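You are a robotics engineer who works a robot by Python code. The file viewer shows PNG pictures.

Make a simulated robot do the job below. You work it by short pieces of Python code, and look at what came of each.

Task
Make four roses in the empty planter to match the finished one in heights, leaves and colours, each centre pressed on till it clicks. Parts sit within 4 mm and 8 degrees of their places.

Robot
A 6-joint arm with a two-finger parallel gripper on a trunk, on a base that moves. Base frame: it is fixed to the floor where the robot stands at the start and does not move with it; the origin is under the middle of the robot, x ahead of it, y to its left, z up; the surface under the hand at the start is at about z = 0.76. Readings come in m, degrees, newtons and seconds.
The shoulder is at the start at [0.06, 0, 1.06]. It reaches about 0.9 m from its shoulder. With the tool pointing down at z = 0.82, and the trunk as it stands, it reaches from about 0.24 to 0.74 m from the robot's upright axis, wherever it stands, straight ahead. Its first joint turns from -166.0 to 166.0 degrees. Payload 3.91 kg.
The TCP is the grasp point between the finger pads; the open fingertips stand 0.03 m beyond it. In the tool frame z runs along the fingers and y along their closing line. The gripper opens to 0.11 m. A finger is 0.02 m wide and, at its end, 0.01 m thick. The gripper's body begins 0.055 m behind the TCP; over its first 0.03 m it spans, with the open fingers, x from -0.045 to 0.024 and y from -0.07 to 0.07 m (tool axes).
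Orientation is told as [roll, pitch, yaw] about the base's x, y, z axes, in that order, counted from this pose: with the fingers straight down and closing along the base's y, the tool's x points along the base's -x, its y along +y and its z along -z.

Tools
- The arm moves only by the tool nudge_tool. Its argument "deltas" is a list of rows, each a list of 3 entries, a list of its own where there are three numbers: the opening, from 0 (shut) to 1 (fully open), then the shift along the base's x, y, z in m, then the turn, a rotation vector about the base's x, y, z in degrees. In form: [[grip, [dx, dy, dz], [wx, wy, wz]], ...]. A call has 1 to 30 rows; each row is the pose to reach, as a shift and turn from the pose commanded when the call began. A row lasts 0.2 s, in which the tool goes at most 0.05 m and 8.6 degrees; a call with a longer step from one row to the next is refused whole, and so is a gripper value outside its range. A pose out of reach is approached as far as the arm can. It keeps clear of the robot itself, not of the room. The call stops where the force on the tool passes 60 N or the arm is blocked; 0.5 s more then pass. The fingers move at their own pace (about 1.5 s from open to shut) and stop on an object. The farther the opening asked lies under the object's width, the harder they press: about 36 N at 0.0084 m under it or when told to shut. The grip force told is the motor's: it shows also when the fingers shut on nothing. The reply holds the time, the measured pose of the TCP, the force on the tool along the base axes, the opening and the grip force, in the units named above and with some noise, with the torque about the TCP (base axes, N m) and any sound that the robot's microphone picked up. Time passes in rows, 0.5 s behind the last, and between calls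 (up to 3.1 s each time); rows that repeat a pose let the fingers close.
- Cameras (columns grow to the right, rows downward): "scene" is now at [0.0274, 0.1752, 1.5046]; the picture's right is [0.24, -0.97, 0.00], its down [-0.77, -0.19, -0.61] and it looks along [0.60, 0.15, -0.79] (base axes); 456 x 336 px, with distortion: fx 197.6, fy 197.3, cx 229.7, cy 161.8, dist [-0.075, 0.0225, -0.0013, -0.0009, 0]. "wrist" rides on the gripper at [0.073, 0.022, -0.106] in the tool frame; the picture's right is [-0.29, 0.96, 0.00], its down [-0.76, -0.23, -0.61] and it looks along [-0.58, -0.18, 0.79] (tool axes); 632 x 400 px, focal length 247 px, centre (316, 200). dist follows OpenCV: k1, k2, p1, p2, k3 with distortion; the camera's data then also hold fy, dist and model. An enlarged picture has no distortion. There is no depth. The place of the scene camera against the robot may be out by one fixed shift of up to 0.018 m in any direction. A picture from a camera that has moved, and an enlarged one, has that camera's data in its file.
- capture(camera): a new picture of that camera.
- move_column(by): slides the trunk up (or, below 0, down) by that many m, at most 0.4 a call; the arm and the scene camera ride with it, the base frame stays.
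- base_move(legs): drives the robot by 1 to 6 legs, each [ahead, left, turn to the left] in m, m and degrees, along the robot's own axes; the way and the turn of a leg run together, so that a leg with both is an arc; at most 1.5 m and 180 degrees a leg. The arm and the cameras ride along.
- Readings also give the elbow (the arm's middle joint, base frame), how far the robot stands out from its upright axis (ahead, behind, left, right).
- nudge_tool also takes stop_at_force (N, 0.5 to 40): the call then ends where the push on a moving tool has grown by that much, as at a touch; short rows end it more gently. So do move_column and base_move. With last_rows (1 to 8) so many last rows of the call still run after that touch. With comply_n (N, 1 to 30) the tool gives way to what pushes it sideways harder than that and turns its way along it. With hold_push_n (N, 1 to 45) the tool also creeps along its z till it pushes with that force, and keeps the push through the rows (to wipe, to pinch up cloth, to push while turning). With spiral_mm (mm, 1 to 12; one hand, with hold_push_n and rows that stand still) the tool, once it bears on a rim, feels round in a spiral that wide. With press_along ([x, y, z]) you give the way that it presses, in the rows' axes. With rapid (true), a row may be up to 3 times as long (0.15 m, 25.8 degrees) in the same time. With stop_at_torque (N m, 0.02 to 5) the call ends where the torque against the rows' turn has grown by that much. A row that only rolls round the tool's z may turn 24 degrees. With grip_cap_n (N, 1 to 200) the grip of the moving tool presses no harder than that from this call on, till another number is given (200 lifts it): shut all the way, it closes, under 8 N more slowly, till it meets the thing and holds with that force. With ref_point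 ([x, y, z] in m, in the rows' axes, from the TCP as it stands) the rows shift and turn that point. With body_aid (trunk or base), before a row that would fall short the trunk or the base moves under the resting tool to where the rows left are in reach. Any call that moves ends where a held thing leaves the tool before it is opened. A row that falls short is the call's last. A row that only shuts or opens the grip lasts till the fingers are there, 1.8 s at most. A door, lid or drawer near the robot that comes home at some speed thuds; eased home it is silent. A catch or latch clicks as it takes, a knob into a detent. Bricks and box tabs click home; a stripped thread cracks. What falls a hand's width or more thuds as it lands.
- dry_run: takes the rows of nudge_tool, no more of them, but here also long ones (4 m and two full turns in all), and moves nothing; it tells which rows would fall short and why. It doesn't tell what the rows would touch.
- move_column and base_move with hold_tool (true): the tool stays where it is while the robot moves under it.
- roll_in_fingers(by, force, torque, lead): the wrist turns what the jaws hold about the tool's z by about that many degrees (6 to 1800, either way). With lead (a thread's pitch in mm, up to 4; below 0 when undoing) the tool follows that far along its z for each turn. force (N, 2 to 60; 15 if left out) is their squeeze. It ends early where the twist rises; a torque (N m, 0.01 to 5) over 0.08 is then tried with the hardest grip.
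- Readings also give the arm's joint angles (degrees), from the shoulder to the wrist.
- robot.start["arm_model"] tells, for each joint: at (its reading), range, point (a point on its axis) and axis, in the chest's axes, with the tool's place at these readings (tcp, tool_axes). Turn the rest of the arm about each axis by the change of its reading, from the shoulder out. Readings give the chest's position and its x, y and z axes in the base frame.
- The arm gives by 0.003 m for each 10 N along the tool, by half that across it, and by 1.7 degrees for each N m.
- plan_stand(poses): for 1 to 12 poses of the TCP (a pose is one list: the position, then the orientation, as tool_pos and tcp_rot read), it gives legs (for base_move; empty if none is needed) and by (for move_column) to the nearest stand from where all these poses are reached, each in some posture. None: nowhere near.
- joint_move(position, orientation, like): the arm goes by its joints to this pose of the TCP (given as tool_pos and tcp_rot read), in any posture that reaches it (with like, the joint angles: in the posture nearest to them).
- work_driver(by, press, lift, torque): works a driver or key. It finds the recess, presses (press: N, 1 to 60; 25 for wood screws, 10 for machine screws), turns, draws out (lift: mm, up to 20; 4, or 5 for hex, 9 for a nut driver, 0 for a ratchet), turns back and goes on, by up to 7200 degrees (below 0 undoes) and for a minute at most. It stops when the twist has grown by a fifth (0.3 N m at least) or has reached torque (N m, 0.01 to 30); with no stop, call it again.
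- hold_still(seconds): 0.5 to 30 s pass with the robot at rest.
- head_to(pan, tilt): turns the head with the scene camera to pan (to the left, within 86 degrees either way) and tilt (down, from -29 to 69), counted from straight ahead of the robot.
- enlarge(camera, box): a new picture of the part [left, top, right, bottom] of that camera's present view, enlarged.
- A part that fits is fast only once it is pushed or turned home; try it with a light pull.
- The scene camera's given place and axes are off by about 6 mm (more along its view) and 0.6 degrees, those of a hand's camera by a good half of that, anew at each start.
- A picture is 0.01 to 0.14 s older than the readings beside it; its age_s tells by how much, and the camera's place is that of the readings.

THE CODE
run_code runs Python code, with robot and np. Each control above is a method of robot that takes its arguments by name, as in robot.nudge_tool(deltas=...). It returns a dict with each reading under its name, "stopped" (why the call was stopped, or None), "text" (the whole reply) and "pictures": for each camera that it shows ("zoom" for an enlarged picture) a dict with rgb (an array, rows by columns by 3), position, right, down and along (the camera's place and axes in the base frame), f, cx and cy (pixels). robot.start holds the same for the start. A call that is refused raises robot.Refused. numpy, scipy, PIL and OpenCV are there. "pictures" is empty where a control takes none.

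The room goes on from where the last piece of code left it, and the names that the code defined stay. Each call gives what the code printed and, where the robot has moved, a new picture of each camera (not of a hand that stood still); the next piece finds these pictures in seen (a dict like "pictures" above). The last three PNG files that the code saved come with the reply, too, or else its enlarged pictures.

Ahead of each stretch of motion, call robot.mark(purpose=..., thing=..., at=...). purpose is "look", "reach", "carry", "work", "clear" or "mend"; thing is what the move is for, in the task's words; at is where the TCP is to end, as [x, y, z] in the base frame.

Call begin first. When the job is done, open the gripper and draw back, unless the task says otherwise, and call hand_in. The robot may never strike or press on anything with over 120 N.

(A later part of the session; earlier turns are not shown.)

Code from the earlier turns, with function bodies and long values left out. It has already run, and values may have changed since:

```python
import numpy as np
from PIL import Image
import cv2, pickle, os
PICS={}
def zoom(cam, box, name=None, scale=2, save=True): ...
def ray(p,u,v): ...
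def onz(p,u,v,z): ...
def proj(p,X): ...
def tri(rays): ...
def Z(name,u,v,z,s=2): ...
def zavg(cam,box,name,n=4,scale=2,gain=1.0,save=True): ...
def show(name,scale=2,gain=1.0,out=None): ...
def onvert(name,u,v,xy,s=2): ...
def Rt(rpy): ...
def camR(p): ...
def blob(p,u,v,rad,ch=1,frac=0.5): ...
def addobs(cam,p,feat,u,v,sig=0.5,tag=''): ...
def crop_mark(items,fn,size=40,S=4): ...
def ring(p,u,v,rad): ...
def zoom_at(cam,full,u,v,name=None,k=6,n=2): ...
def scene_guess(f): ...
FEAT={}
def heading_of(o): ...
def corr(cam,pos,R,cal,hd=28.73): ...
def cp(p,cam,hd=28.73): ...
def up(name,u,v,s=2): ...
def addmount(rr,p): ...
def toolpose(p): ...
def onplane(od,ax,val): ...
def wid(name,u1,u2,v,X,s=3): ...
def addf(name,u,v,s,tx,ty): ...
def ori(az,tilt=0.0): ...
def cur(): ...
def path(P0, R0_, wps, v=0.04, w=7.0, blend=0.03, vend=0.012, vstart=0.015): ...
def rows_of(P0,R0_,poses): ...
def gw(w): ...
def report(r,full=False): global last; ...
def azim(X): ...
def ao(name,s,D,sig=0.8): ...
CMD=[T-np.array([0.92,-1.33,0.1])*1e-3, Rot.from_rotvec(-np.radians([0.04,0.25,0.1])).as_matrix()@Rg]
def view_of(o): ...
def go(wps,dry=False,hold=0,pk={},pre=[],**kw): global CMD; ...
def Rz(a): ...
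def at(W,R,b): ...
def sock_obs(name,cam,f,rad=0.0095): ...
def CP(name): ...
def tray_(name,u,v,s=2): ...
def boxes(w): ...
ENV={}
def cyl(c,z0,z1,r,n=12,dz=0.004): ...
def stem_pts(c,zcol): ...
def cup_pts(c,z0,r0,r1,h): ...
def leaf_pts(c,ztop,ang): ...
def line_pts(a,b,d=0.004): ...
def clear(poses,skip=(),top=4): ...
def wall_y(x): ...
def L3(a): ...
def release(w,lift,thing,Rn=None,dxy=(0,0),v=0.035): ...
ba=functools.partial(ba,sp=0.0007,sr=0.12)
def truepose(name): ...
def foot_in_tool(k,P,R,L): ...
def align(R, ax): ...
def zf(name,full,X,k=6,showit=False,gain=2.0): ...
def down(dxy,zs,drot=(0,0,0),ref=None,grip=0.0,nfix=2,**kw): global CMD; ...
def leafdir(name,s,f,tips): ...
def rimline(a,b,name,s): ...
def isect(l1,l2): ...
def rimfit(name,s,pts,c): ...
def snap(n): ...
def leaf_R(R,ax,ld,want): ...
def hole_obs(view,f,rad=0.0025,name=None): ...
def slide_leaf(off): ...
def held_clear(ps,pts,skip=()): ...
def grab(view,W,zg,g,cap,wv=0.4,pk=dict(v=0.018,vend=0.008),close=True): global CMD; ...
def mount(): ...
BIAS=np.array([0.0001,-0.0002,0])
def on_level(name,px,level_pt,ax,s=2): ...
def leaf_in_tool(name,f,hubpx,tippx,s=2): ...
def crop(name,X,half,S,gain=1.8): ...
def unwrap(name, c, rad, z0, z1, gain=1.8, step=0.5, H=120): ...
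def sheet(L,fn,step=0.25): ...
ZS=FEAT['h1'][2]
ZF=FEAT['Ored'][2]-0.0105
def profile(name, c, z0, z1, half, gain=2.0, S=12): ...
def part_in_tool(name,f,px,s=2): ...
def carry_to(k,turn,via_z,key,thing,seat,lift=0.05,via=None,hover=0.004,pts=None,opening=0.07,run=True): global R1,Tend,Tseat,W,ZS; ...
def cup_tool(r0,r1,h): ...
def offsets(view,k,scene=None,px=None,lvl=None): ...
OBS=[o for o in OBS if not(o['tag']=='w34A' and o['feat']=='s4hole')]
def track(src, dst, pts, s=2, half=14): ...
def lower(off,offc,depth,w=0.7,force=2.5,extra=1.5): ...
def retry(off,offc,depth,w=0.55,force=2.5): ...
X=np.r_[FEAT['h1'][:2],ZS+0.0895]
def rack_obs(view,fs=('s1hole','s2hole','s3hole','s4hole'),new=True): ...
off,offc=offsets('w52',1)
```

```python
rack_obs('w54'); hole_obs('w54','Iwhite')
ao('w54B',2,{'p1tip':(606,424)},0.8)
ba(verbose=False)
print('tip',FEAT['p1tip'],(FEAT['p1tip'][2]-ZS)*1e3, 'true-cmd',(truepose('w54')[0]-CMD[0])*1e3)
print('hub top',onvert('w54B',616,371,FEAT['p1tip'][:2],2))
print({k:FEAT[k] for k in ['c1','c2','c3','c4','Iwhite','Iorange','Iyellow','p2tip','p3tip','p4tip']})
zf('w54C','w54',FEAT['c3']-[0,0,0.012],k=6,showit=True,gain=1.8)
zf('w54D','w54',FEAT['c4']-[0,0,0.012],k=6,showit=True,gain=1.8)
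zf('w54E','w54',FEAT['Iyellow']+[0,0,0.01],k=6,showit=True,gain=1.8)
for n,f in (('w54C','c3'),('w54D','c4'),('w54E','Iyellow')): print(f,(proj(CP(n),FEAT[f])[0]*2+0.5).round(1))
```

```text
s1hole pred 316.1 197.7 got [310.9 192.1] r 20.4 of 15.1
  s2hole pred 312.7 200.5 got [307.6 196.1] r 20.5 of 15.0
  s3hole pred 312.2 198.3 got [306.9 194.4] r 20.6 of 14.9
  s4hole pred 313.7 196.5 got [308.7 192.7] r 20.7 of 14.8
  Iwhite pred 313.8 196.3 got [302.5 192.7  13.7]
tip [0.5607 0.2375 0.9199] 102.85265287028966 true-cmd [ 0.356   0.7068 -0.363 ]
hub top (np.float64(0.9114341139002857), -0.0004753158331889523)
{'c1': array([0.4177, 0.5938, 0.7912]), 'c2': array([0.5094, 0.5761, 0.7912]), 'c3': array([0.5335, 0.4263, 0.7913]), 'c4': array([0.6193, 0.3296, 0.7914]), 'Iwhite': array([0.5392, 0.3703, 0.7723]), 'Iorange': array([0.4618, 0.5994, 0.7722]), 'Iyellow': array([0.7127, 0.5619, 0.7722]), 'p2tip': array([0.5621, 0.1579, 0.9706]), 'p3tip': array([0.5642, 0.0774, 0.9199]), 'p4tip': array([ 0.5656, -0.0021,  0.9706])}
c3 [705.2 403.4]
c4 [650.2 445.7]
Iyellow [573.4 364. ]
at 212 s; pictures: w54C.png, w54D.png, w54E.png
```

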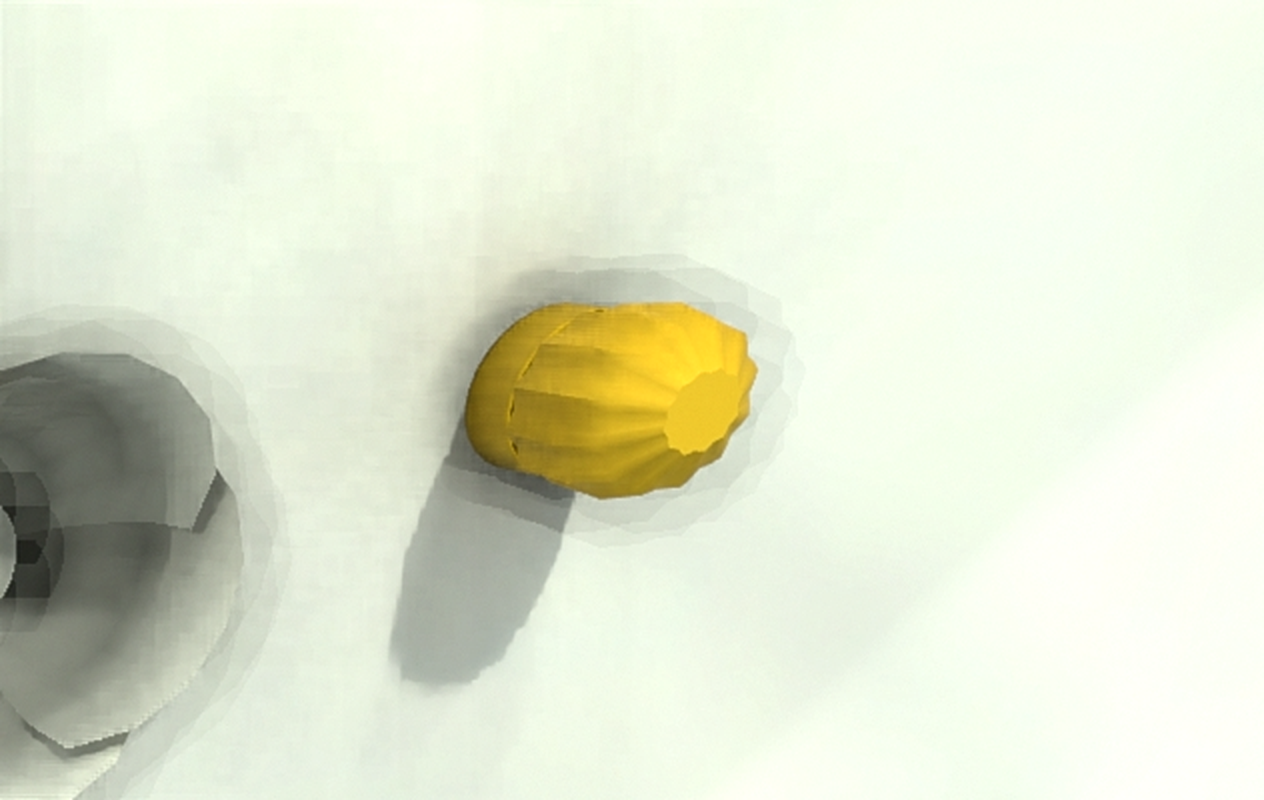

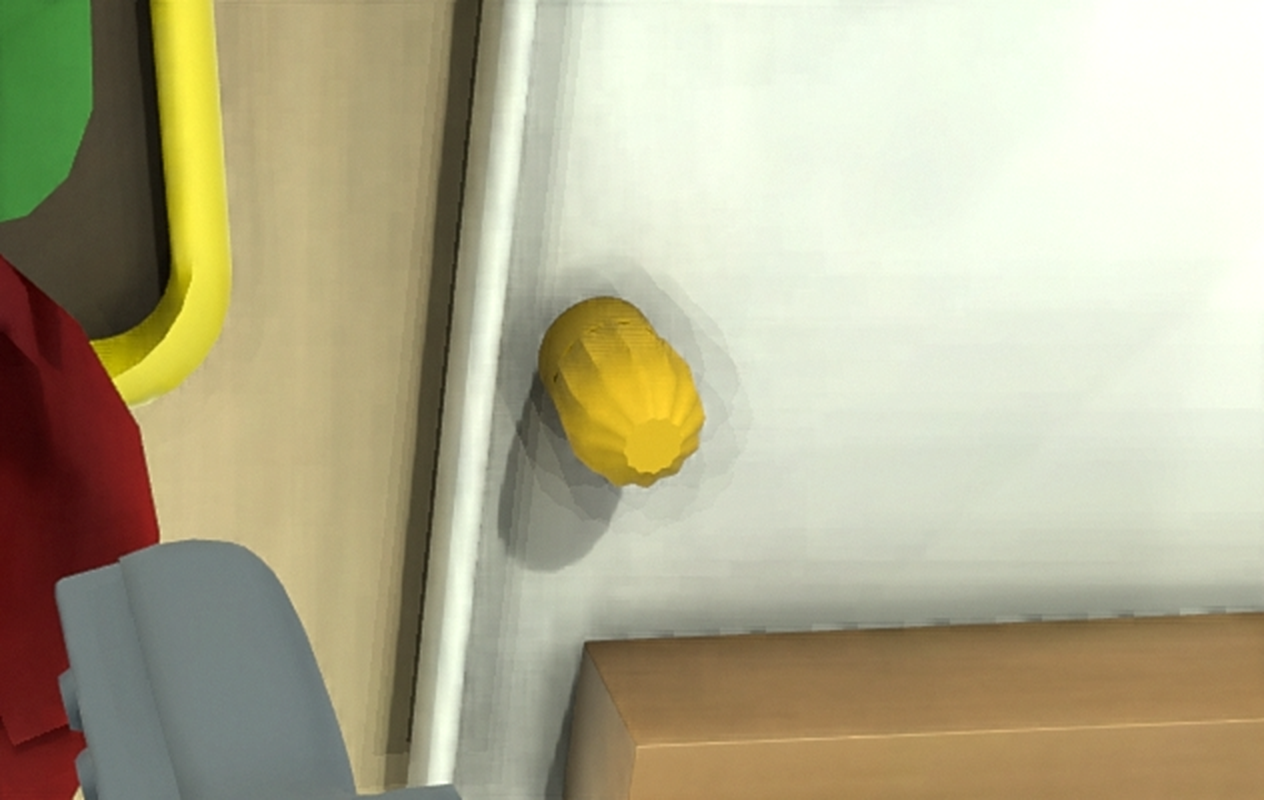

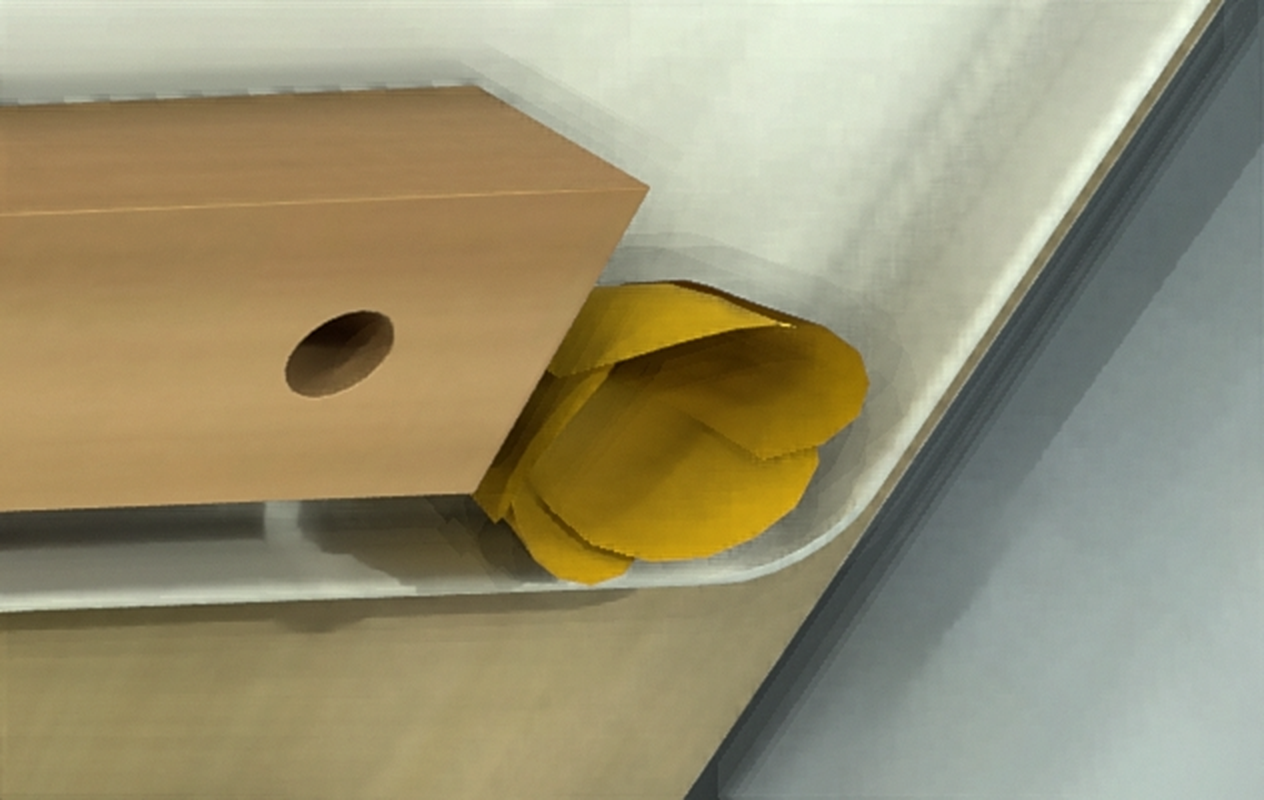

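```python
OBS[:]=[o for o in OBS if not (o['tag']=='w54B' or o['tag']=='w54_Iwhite')]
ao('w54C',2,{'c3':(702.5,411.5)},0.8); ao('w54D',2,{'c4':(652,446.5)},0.8)
zf('w54F','w54',FEAT['h1'],k=4,showit=True,gain=2.2)
show('w54_Iwhite',2,2.0)
ba(verbose=False)
for f in ['h1','h2']: print(f,(proj(CP('w54F'),FEAT[f])[0]*2+0.5).round(1))
print((proj(CP('w54_Iwhite'),FEAT['Iwhite'])[0]*2+0.5).round(1))
print('true-cmd',(truepose('w54')[0]-CMD[0])*1e3)
print('tip top',onvert('w54B',606,424,FEAT['p1tip'][:2],2),'hub top',onvert('w54B',616,371,FEAT['p1tip'][:2],2),ZS)
```

```text
h1 [633.2 400. ]
h2 [ 71.4 502.3]
[611.6 389.3]
true-cmd [0.3077 0.133  0.4387]
tip top (np.float64(0.9211082098095333), 0.0007198694928636437) hub top (np.float64(0.9125076451311311), 0.00023321439672257908) 0.8170858916871485
at 212 s; pictures: w54F.png, w54_Iwhite.png
```

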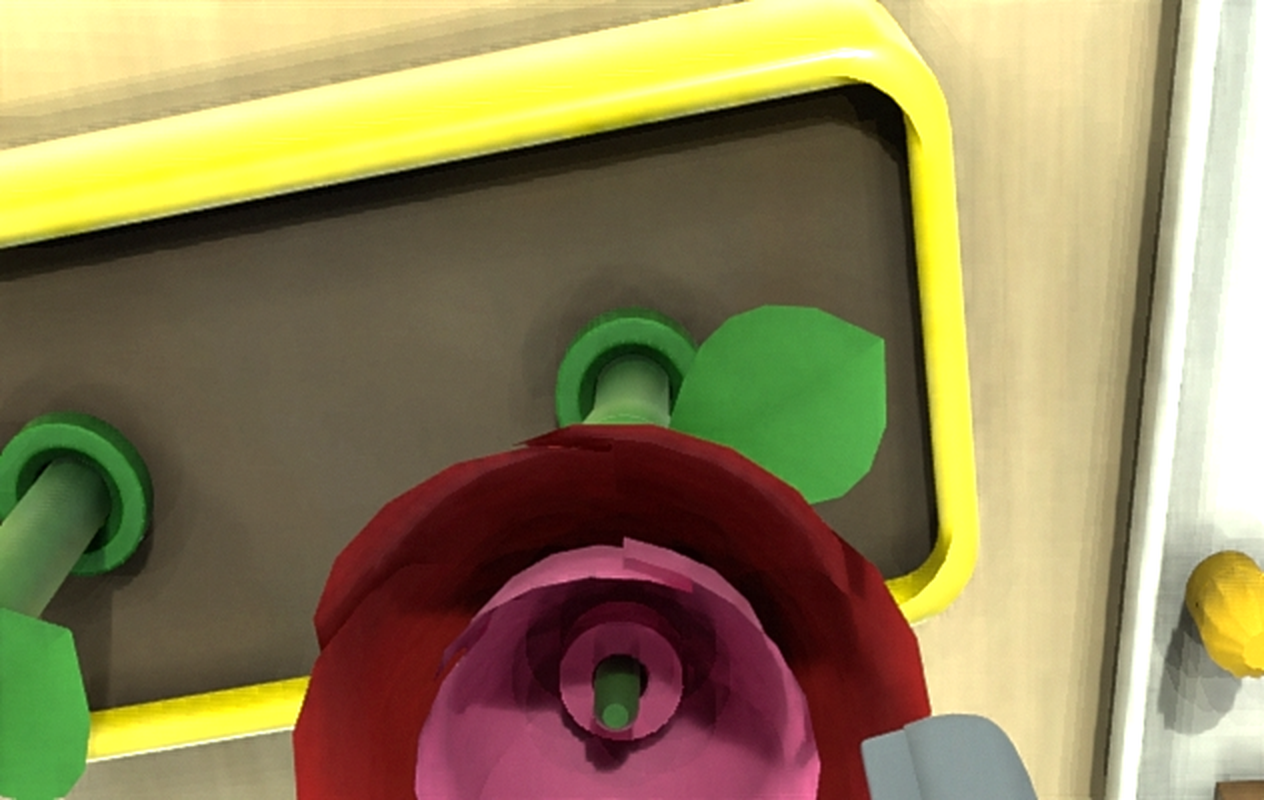

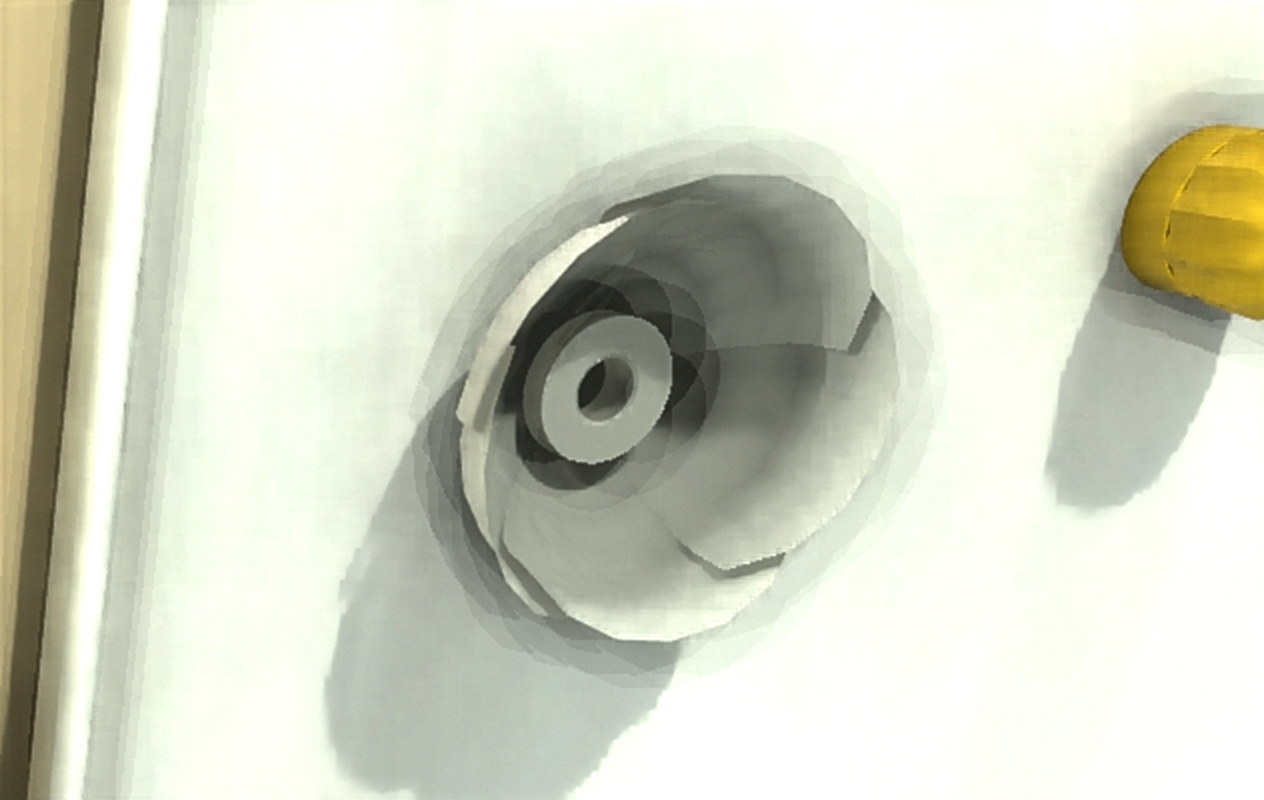

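```python
ao('w54F',2,{'h1':(633,395),'h2':(69,498)},1.0); ao('w54_Iwhite',2,{'Iwhite':(606,389)},0.8); ba(verbose=False)
print('true-cmd',(truepose('w54')[0]-CMD[0])*1e3)
print('tip top',onvert('w54B',606,424,FEAT['p1tip'][:2],2),'hub top',onvert('w54B',616,371,FEAT['p1tip'][:2],2),ZS)
ENV['i1']=cup_pts(FEAT['h1'][:2],ZS+0.088,0.006,0.0175,0.030)
ZGC=0.0191
Rg=ori(12,0); G=at(FEAT['c3'],Rg,[0,0,ZGC])-BIAS; H=G+[0,0,0.025]
P0,Rc=CMD
wps=[(np.array([0.548,0.315,0.985]),Rc,gw(0.034)),(H+[0,-0.01,0.04],Rg,gw(0.028)),(H,Rg,gw(0.028))]
ps=go(wps,dry=True); o=clear(ps); clear([(G,Rg,gw(0.028))])
assert min(v[0] for v in o.values())>0.012
robot.mark(purpose='reach',thing='yellow centre',at=L3(G))
r=go(wps,hold=1)
snap(55)
zf('w55A','w55',FEAT['c3']-[0,0,0.008],k=4,showit=True,gain=1.6)
print((proj(CP('w55A'),FEAT['c3'])[0]*2+0.5).round(1))
```

```text
true-cmd [0.7601 0.254  0.4942]
tip top (np.float64(0.9221369801188342), 0.0005121638270964516) hub top (np.float64(0.9135665030104188), 3.136342412336096e-05) 0.8170858916871485
10 rows; every row is in reach
clearance mm: [('c3', np.float64(15.0), 'tip', 9), ('Iwhite', np.float64(16.8), 'tip', 9), ('i1', np.float64(23.6), 'tip', 1), ('o1', np.float64(26.4), 'tip', 1)]
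clearance mm: [('c3', np.float64(6.3), 'tip', 0), ('Iwhite', np.float64(11.7), 'finger', 0), ('rim', np.float64(76.5), 'tip', 0), ('c4', np.float64(89.6), 'body', 0)]
t: 214.8 | tool_pos: [0.5344, 0.4281, 0.8356] | tcp_rot: [-0.2, 0.3, 11.6] | ft_force: [-0.9, -0.8, -0.4] | moment: [0.0, -0.02, 0.02] | width: 0.0298 | gripper_force: 0.0 | joint angles: [-6.7, 61.6, 0.0, 63.6, -0.2, 55.0, 23.9] | joints allow a turn about the tool's z of: [140.0, -190.0]
  pose [0.5339 0.4284 0.8351] [-0.15  0.19 11.58] stopped: None
  err mm [ 0.23  2.   -0.15] deg [-0.18  0.15 -0.42] 11 rows
[629.8 444.6]
at 215 s; pictures: scene, wrist, w55A.png
```

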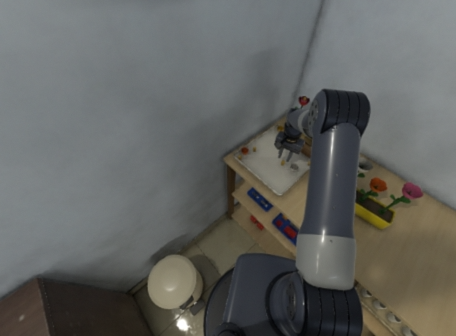

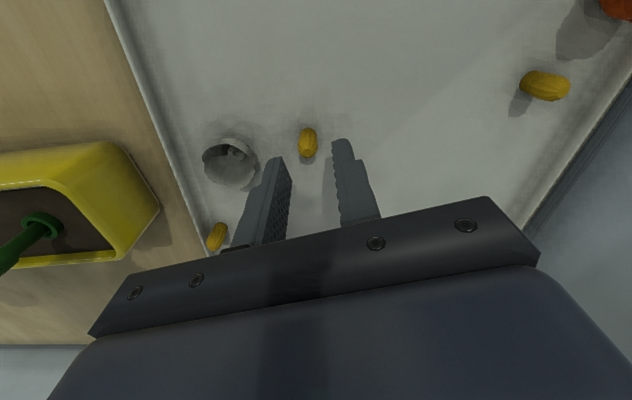

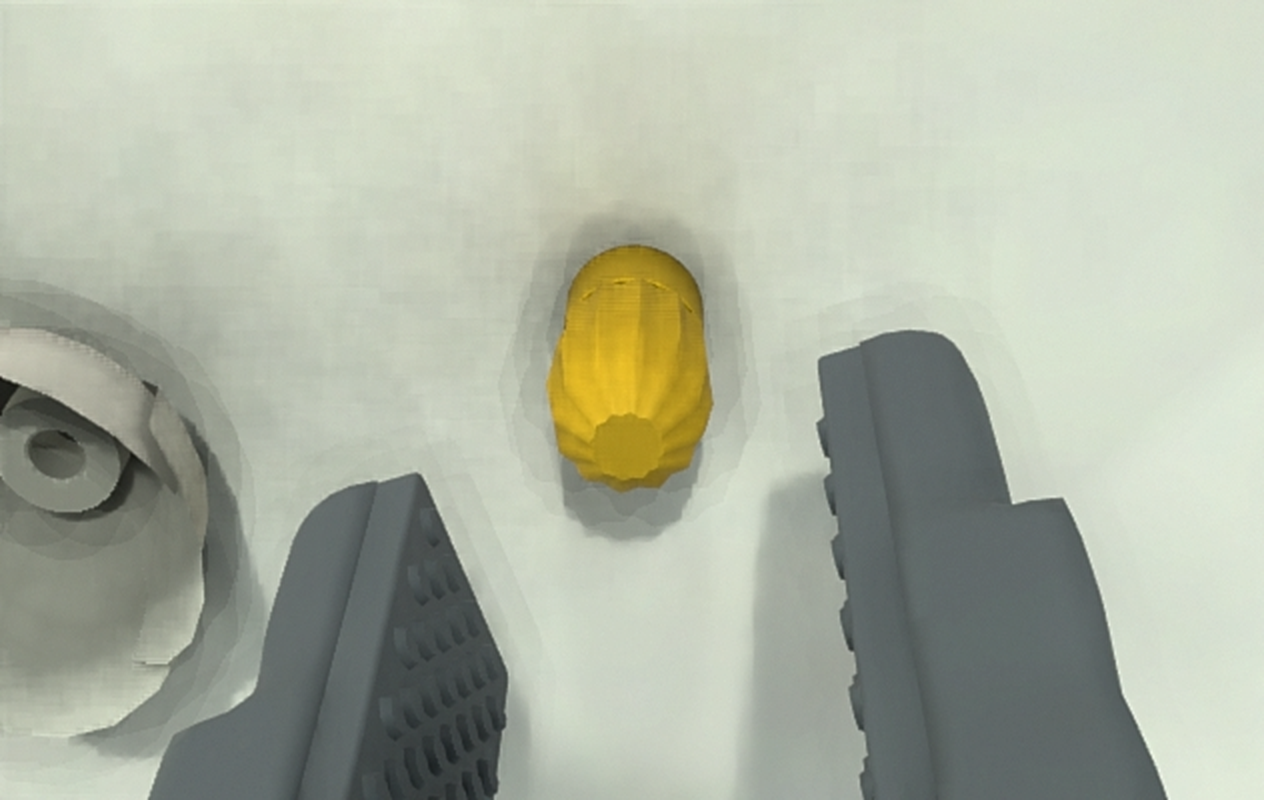

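```python
ao('w55A',2,{'c3':(627,446),'Iwhite':(57,454)},0.8); ba(verbose=False)
r=grab('w55',FEAT['c3'],ZGC,gw(0.028),15,wv=0.4)
snap(56)
zf('w56A','w56',FEAT['c3']-[0,0,0.012],k=6,showit=True,gain=1.8)
zf('s56A','s56',FEAT['c3'],k=6,showit=True,gain=1.5)
print((proj(CP('w56A'),FEAT['c3'])[0]*2+0.5).round(1))
```

```text
true-cmd [-0.1634  2.0973  0.6624] shift [  0.1694  -0.9704 -25.2213]
clearance mm: [('c3', np.float64(5.6), 'tip', 2), ('Iwhite', np.float64(10.8), 'finger', 2), ('rim', np.float64(75.5), 'tip', 2), ('c4', np.float64(88.9), 'body', 2)]
t: 216.9 | tool_pos: [0.5344, 0.4254, 0.8114] | tcp_rot: [-0.1, -0.3, 11.6] | ft_force: [-0.3, -0.4, -0.7] | mean force: [-0.04, -0.03, 0.04] | moment: [0.01, -0.01, 0.0] | width: 0.0128 | gripper_force: 13.2 | joint angles: [-6.6, 63.9, 0.0, 64.1, -0.2, 51.8, 23.8] | joints allow a turn about the tool's z of: [140.0, -190.0]
  pose [0.5332 0.4265 0.8119] [-0.13 -0.36 11.65] stopped: None
  err [-0.6504  1.1158  1.8728]
[627.7 514.5]
at 217 s; pictures: scene, wrist, w56A.png, s56A.png
```

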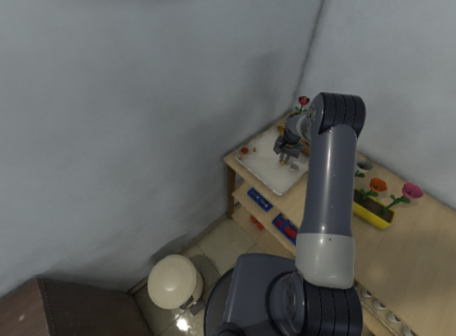

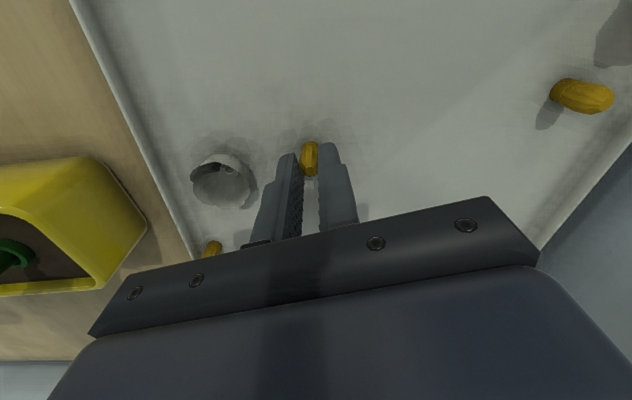

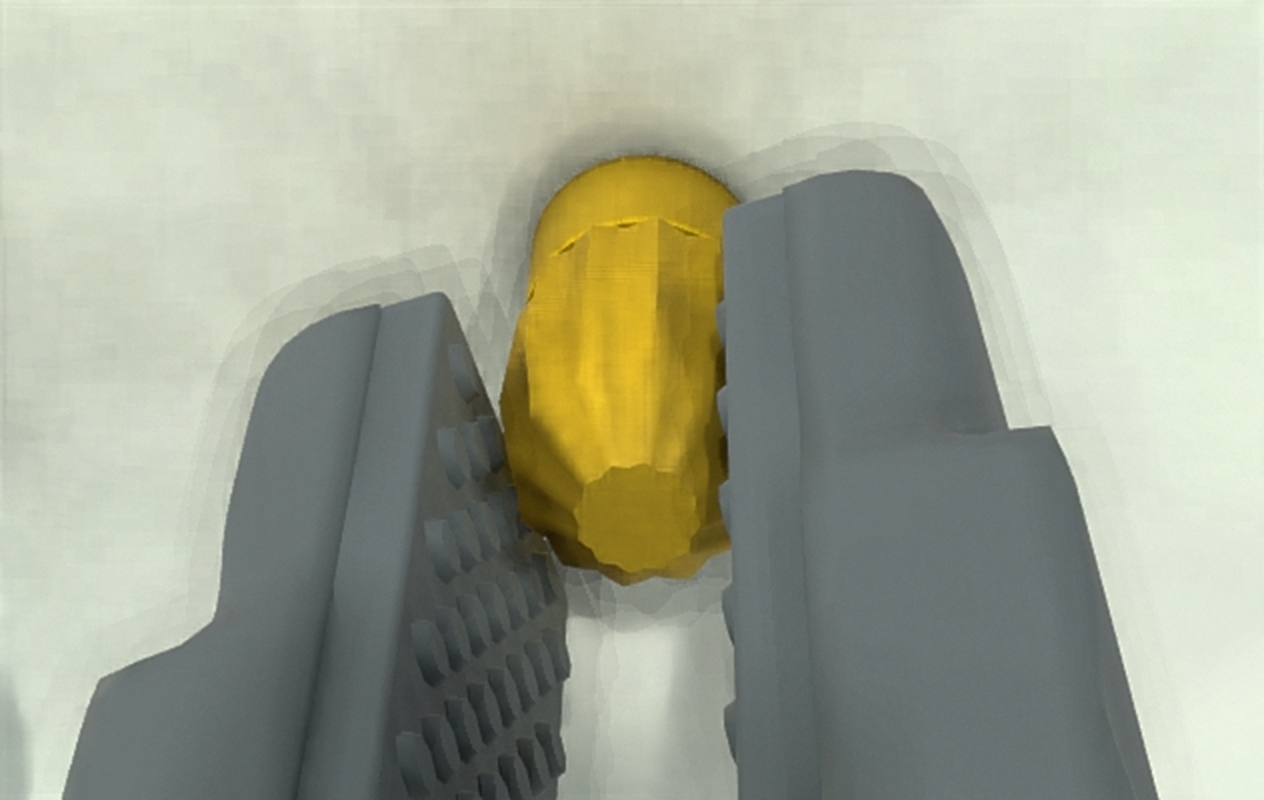

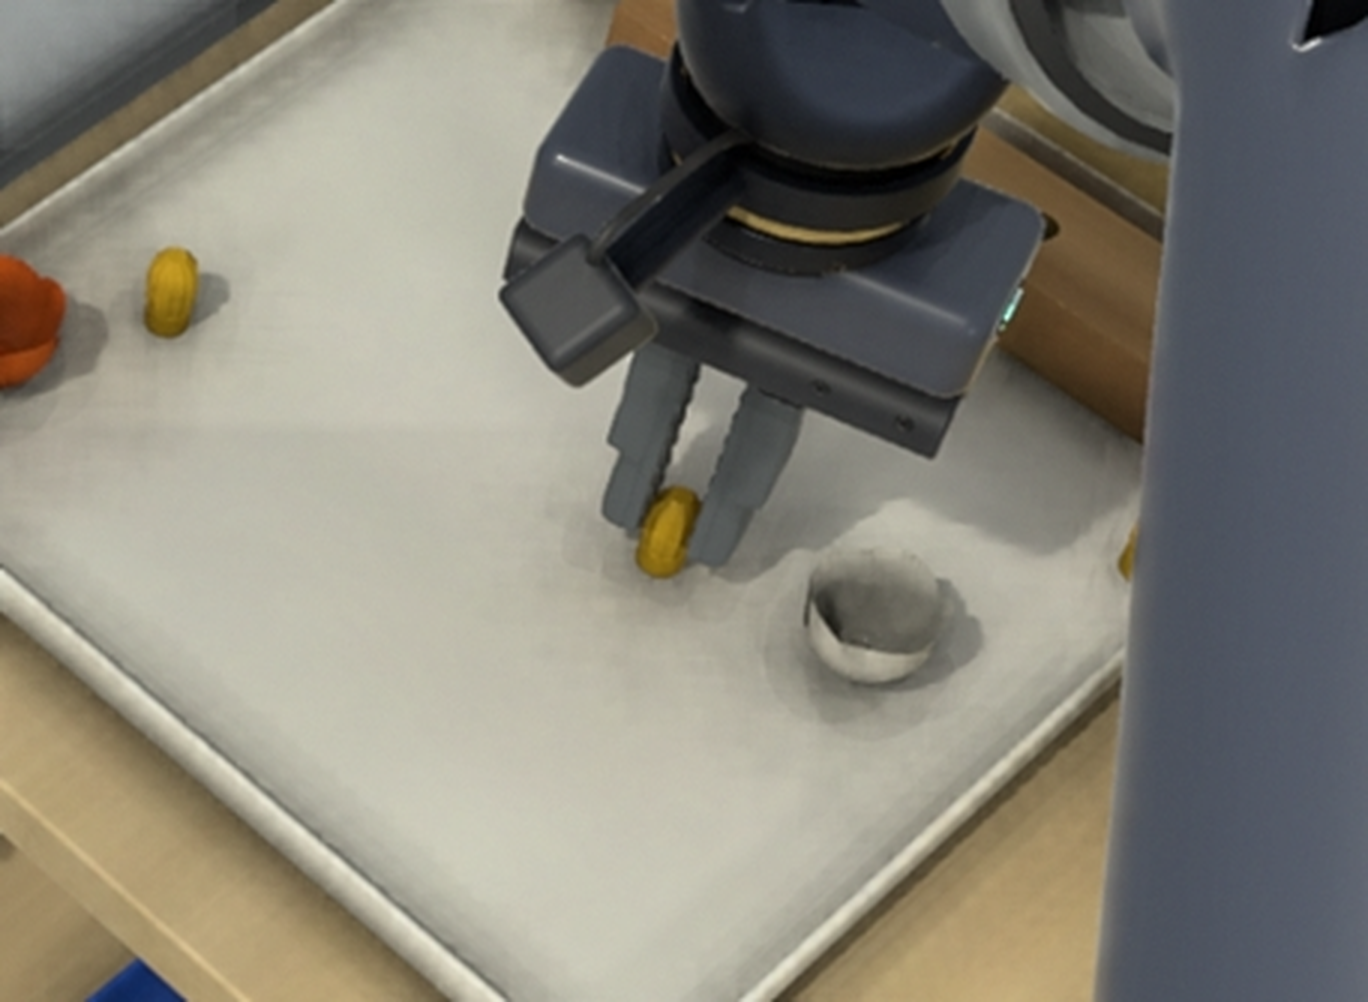

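```python
zf('w56B','w56',FEAT['Iwhite'],k=6,showit=True,gain=1.8)
zf('w56C','w56',FEAT['c2']-[0,0,0.01],k=6,showit=True,gain=1.8)
print((proj(CP('w56B'),FEAT['Iwhite'])[0]*2+0.5).round(1),(proj(CP('w56C'),FEAT['c2'])[0]*2+0.5).round(1))
hub,ax=part_in_tool('w56A','c3',(637,518)); HC=FEAT['c3'][2]-ZF; print(HC)
HB=hub-ax*HC; HELDW=0.013
from PIL import ImageDraw
def overlay(name,rings,out='ov',s=2,gain=1.8):
    P,R=truepose(name); a=np.clip(PICS[name]['rgb']*gain,0,255).astype(np.uint8)
    im=Image.fromarray(a).resize((a.shape[1]*s,a.shape[0]*s),Image.LANCZOS); d=ImageDraw.Draw(im)
    e1=np.cross([0,1.,0],ax); e1/=np.linalg.norm(e1); e2=np.cross(ax,e1)
    for c,r_ in rings:
        pts=np.array([P+R@(c+r_*(np.cos(t)*e1+np.sin(t)*e2)) for t in np.linspace(0,2*np.pi,48)])
        for u,v in proj(CP(name),pts)*s+0.5: d.ellipse([u-1,v-1,u+1,v+1],fill=(0,0,255))
    im.save(out+'.png')
overlay('w56A',[(HB,0.0064),(hub,0.003),(HB+ax*0.0085,0.0064)])
```

```text
[624.5 392.9] [915.8 473.7]
in tool [-0.672  -0.1557 20.7127] expected [-0.3559 -0.5459 20.7115] axis [-0.0064 -0.0022 -1.    ]
0.028044834507437555
at 217 s; pictures: w56B.png, w56C.png, ov.png
```

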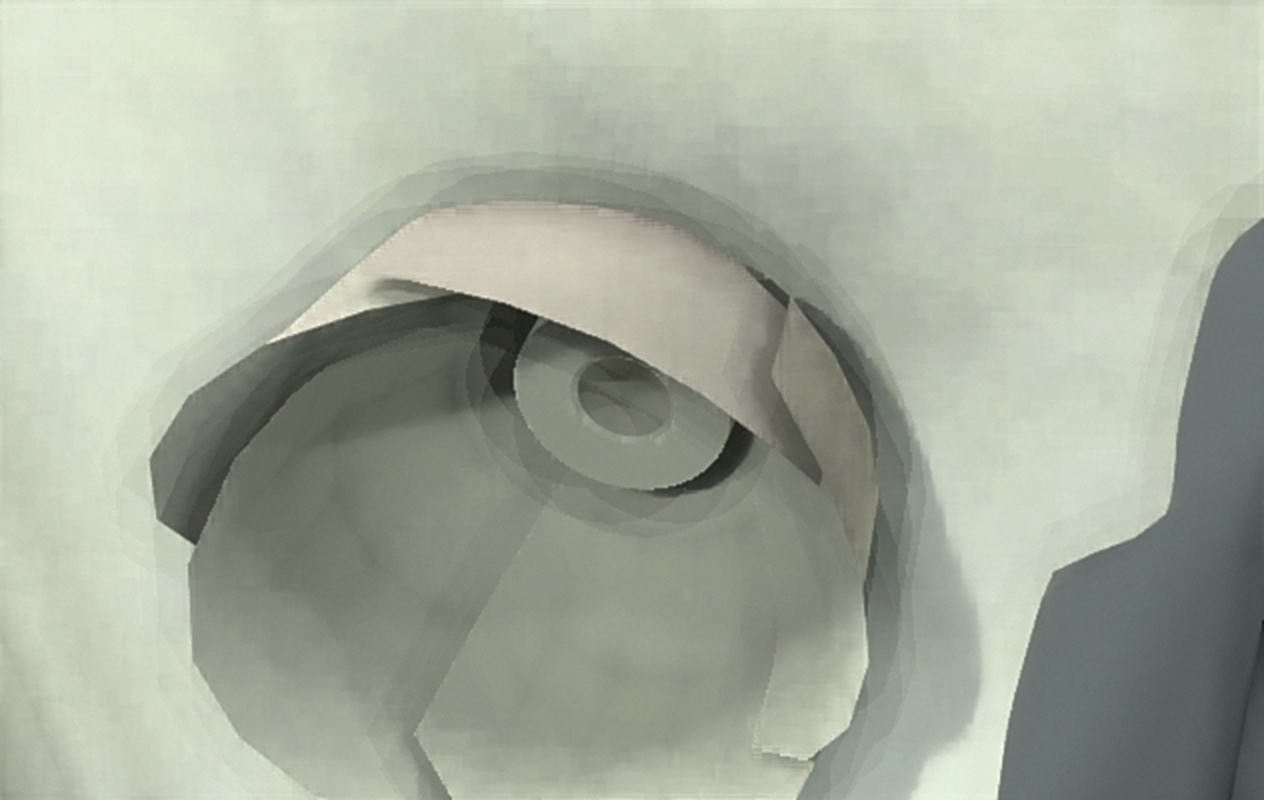

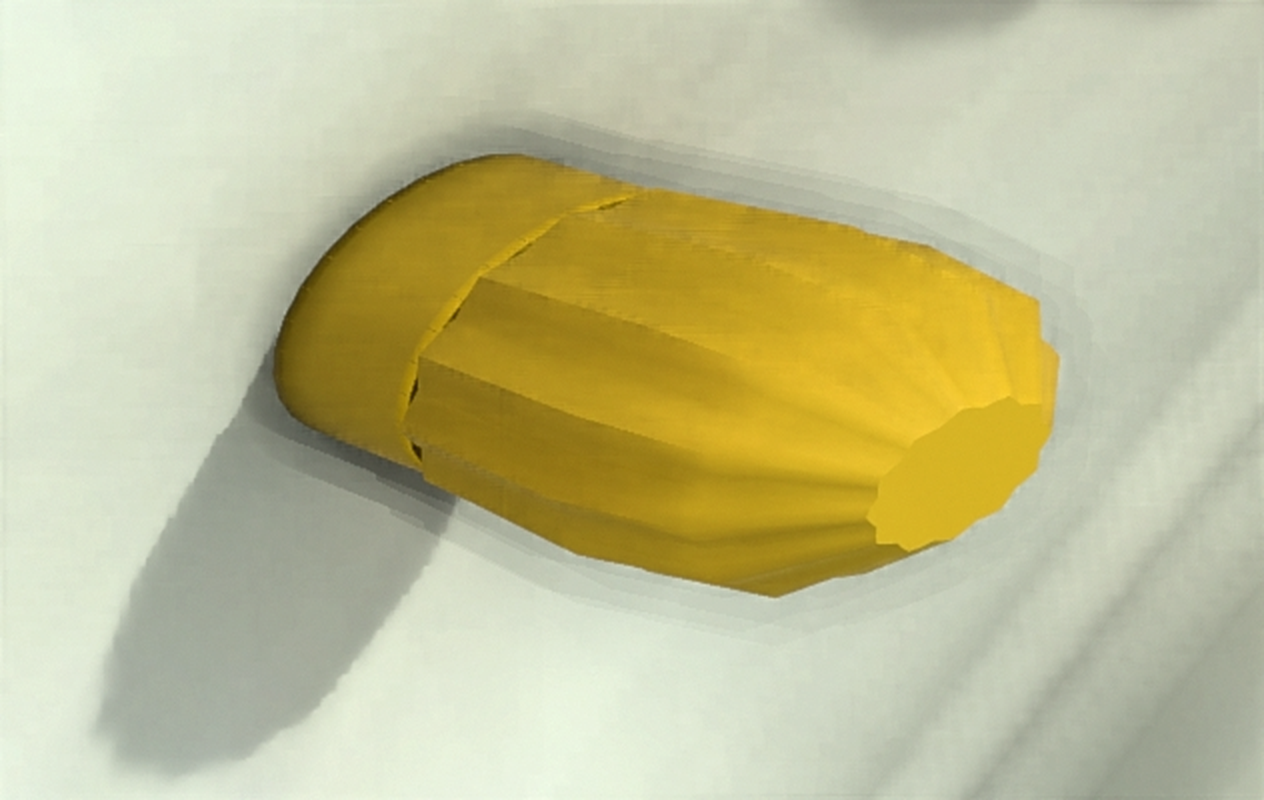

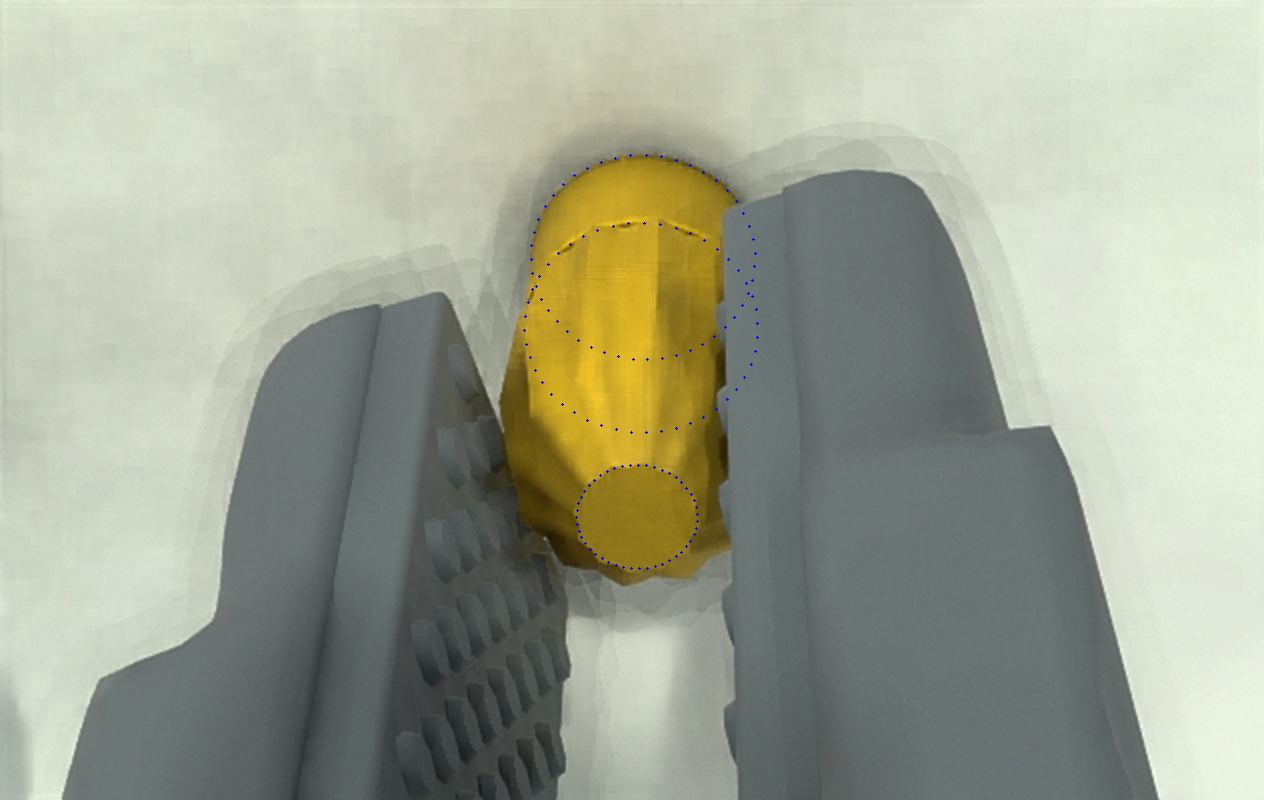

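```python
ao('w56B',2,{'Iwhite':(624,396)},0.8); ao('w56C',2,{'c2':(958,473)},1.2); ba(verbose=False)
hub,ax=part_in_tool('w56A','c3',(637,518)); HC=0.028; HB=hub-ax*HC
r=carry_to(1,0,0.985,'c3','yellow centre',seat=0.018,via=[0.545,0.315,0],lift=0.07,pts=cup_tool(0.0064,0.0072,0.028),opening=0.022)
snap(57)
zf('w57A','w57',FEAT['p1tip'],k=6,showit=True,gain=2.2)
zf('w57F','w57',FEAT['h1'],k=4,showit=True,gain=2.2)
zf('s57A','s57',FEAT['p1tip'],k=6,showit=True,gain=1.8)
for f in ['h1','h2']: print(f,(proj(CP('w57F'),FEAT[f])[0]*2+0.5).round(1))
```

```text
in tool [-0.1046  0.0388 19.703 ] expected [-0.1071 -0.1578 19.7036] axis [-0.0061 -0.0032 -1.    ]
11 rows; every row is in reach
clearance mm: [('i1', np.float64(9.2), 'tip', 10), ('o1', np.float64(15.1), 'tip', 10), ('Iwhite', np.float64(19.9), 'tip', 0), ('p1', np.float64(21.7), 'tip', 10)]
clearance mm: [('i1', np.float64(-2.8), 'tip', 0), ('o1', np.float64(5.9), 'tip', 0), ('p1', np.float64(12.5), 'tip', 0), ('o2', np.float64(22.9), 'finger', 0)]
held part clearance mm: [('p1', 4.1), ('i1', 8.4), ('o1', 17.0), ('Iwhite', 32.6)]
t: 219.5 | tool_pos: [0.5606, 0.2375, 0.9757] | tcp_rot: [-0.4, -0.4, 11.7] | ft_force: [-0.1, 0.4, 0.7] | mean force: [-0.45, 0.24, -0.2] | moment: [-0.04, 0.0, 0.02] | width: 0.0128 | gripper_force: 12.8 | joint angles: [12.9, 40.6, 0.0, 75.5, -0.6, 63.7, 4.4] | joints allow a turn about the tool's z of: [160.0, -170.0]
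  pose [0.5608 0.2387 0.9754] [-0.46 -0.31 11.71] stopped: None
  err mm [1.24 0.99 1.01] deg [-0.28 -0.02 -0.3 ] 13 rows
h1 [630.1 403.4]
h2 [ 25.3 476.5]
at 220 s; pictures: scene, wrist, w57A.png, w57F.png, s57A.png
```

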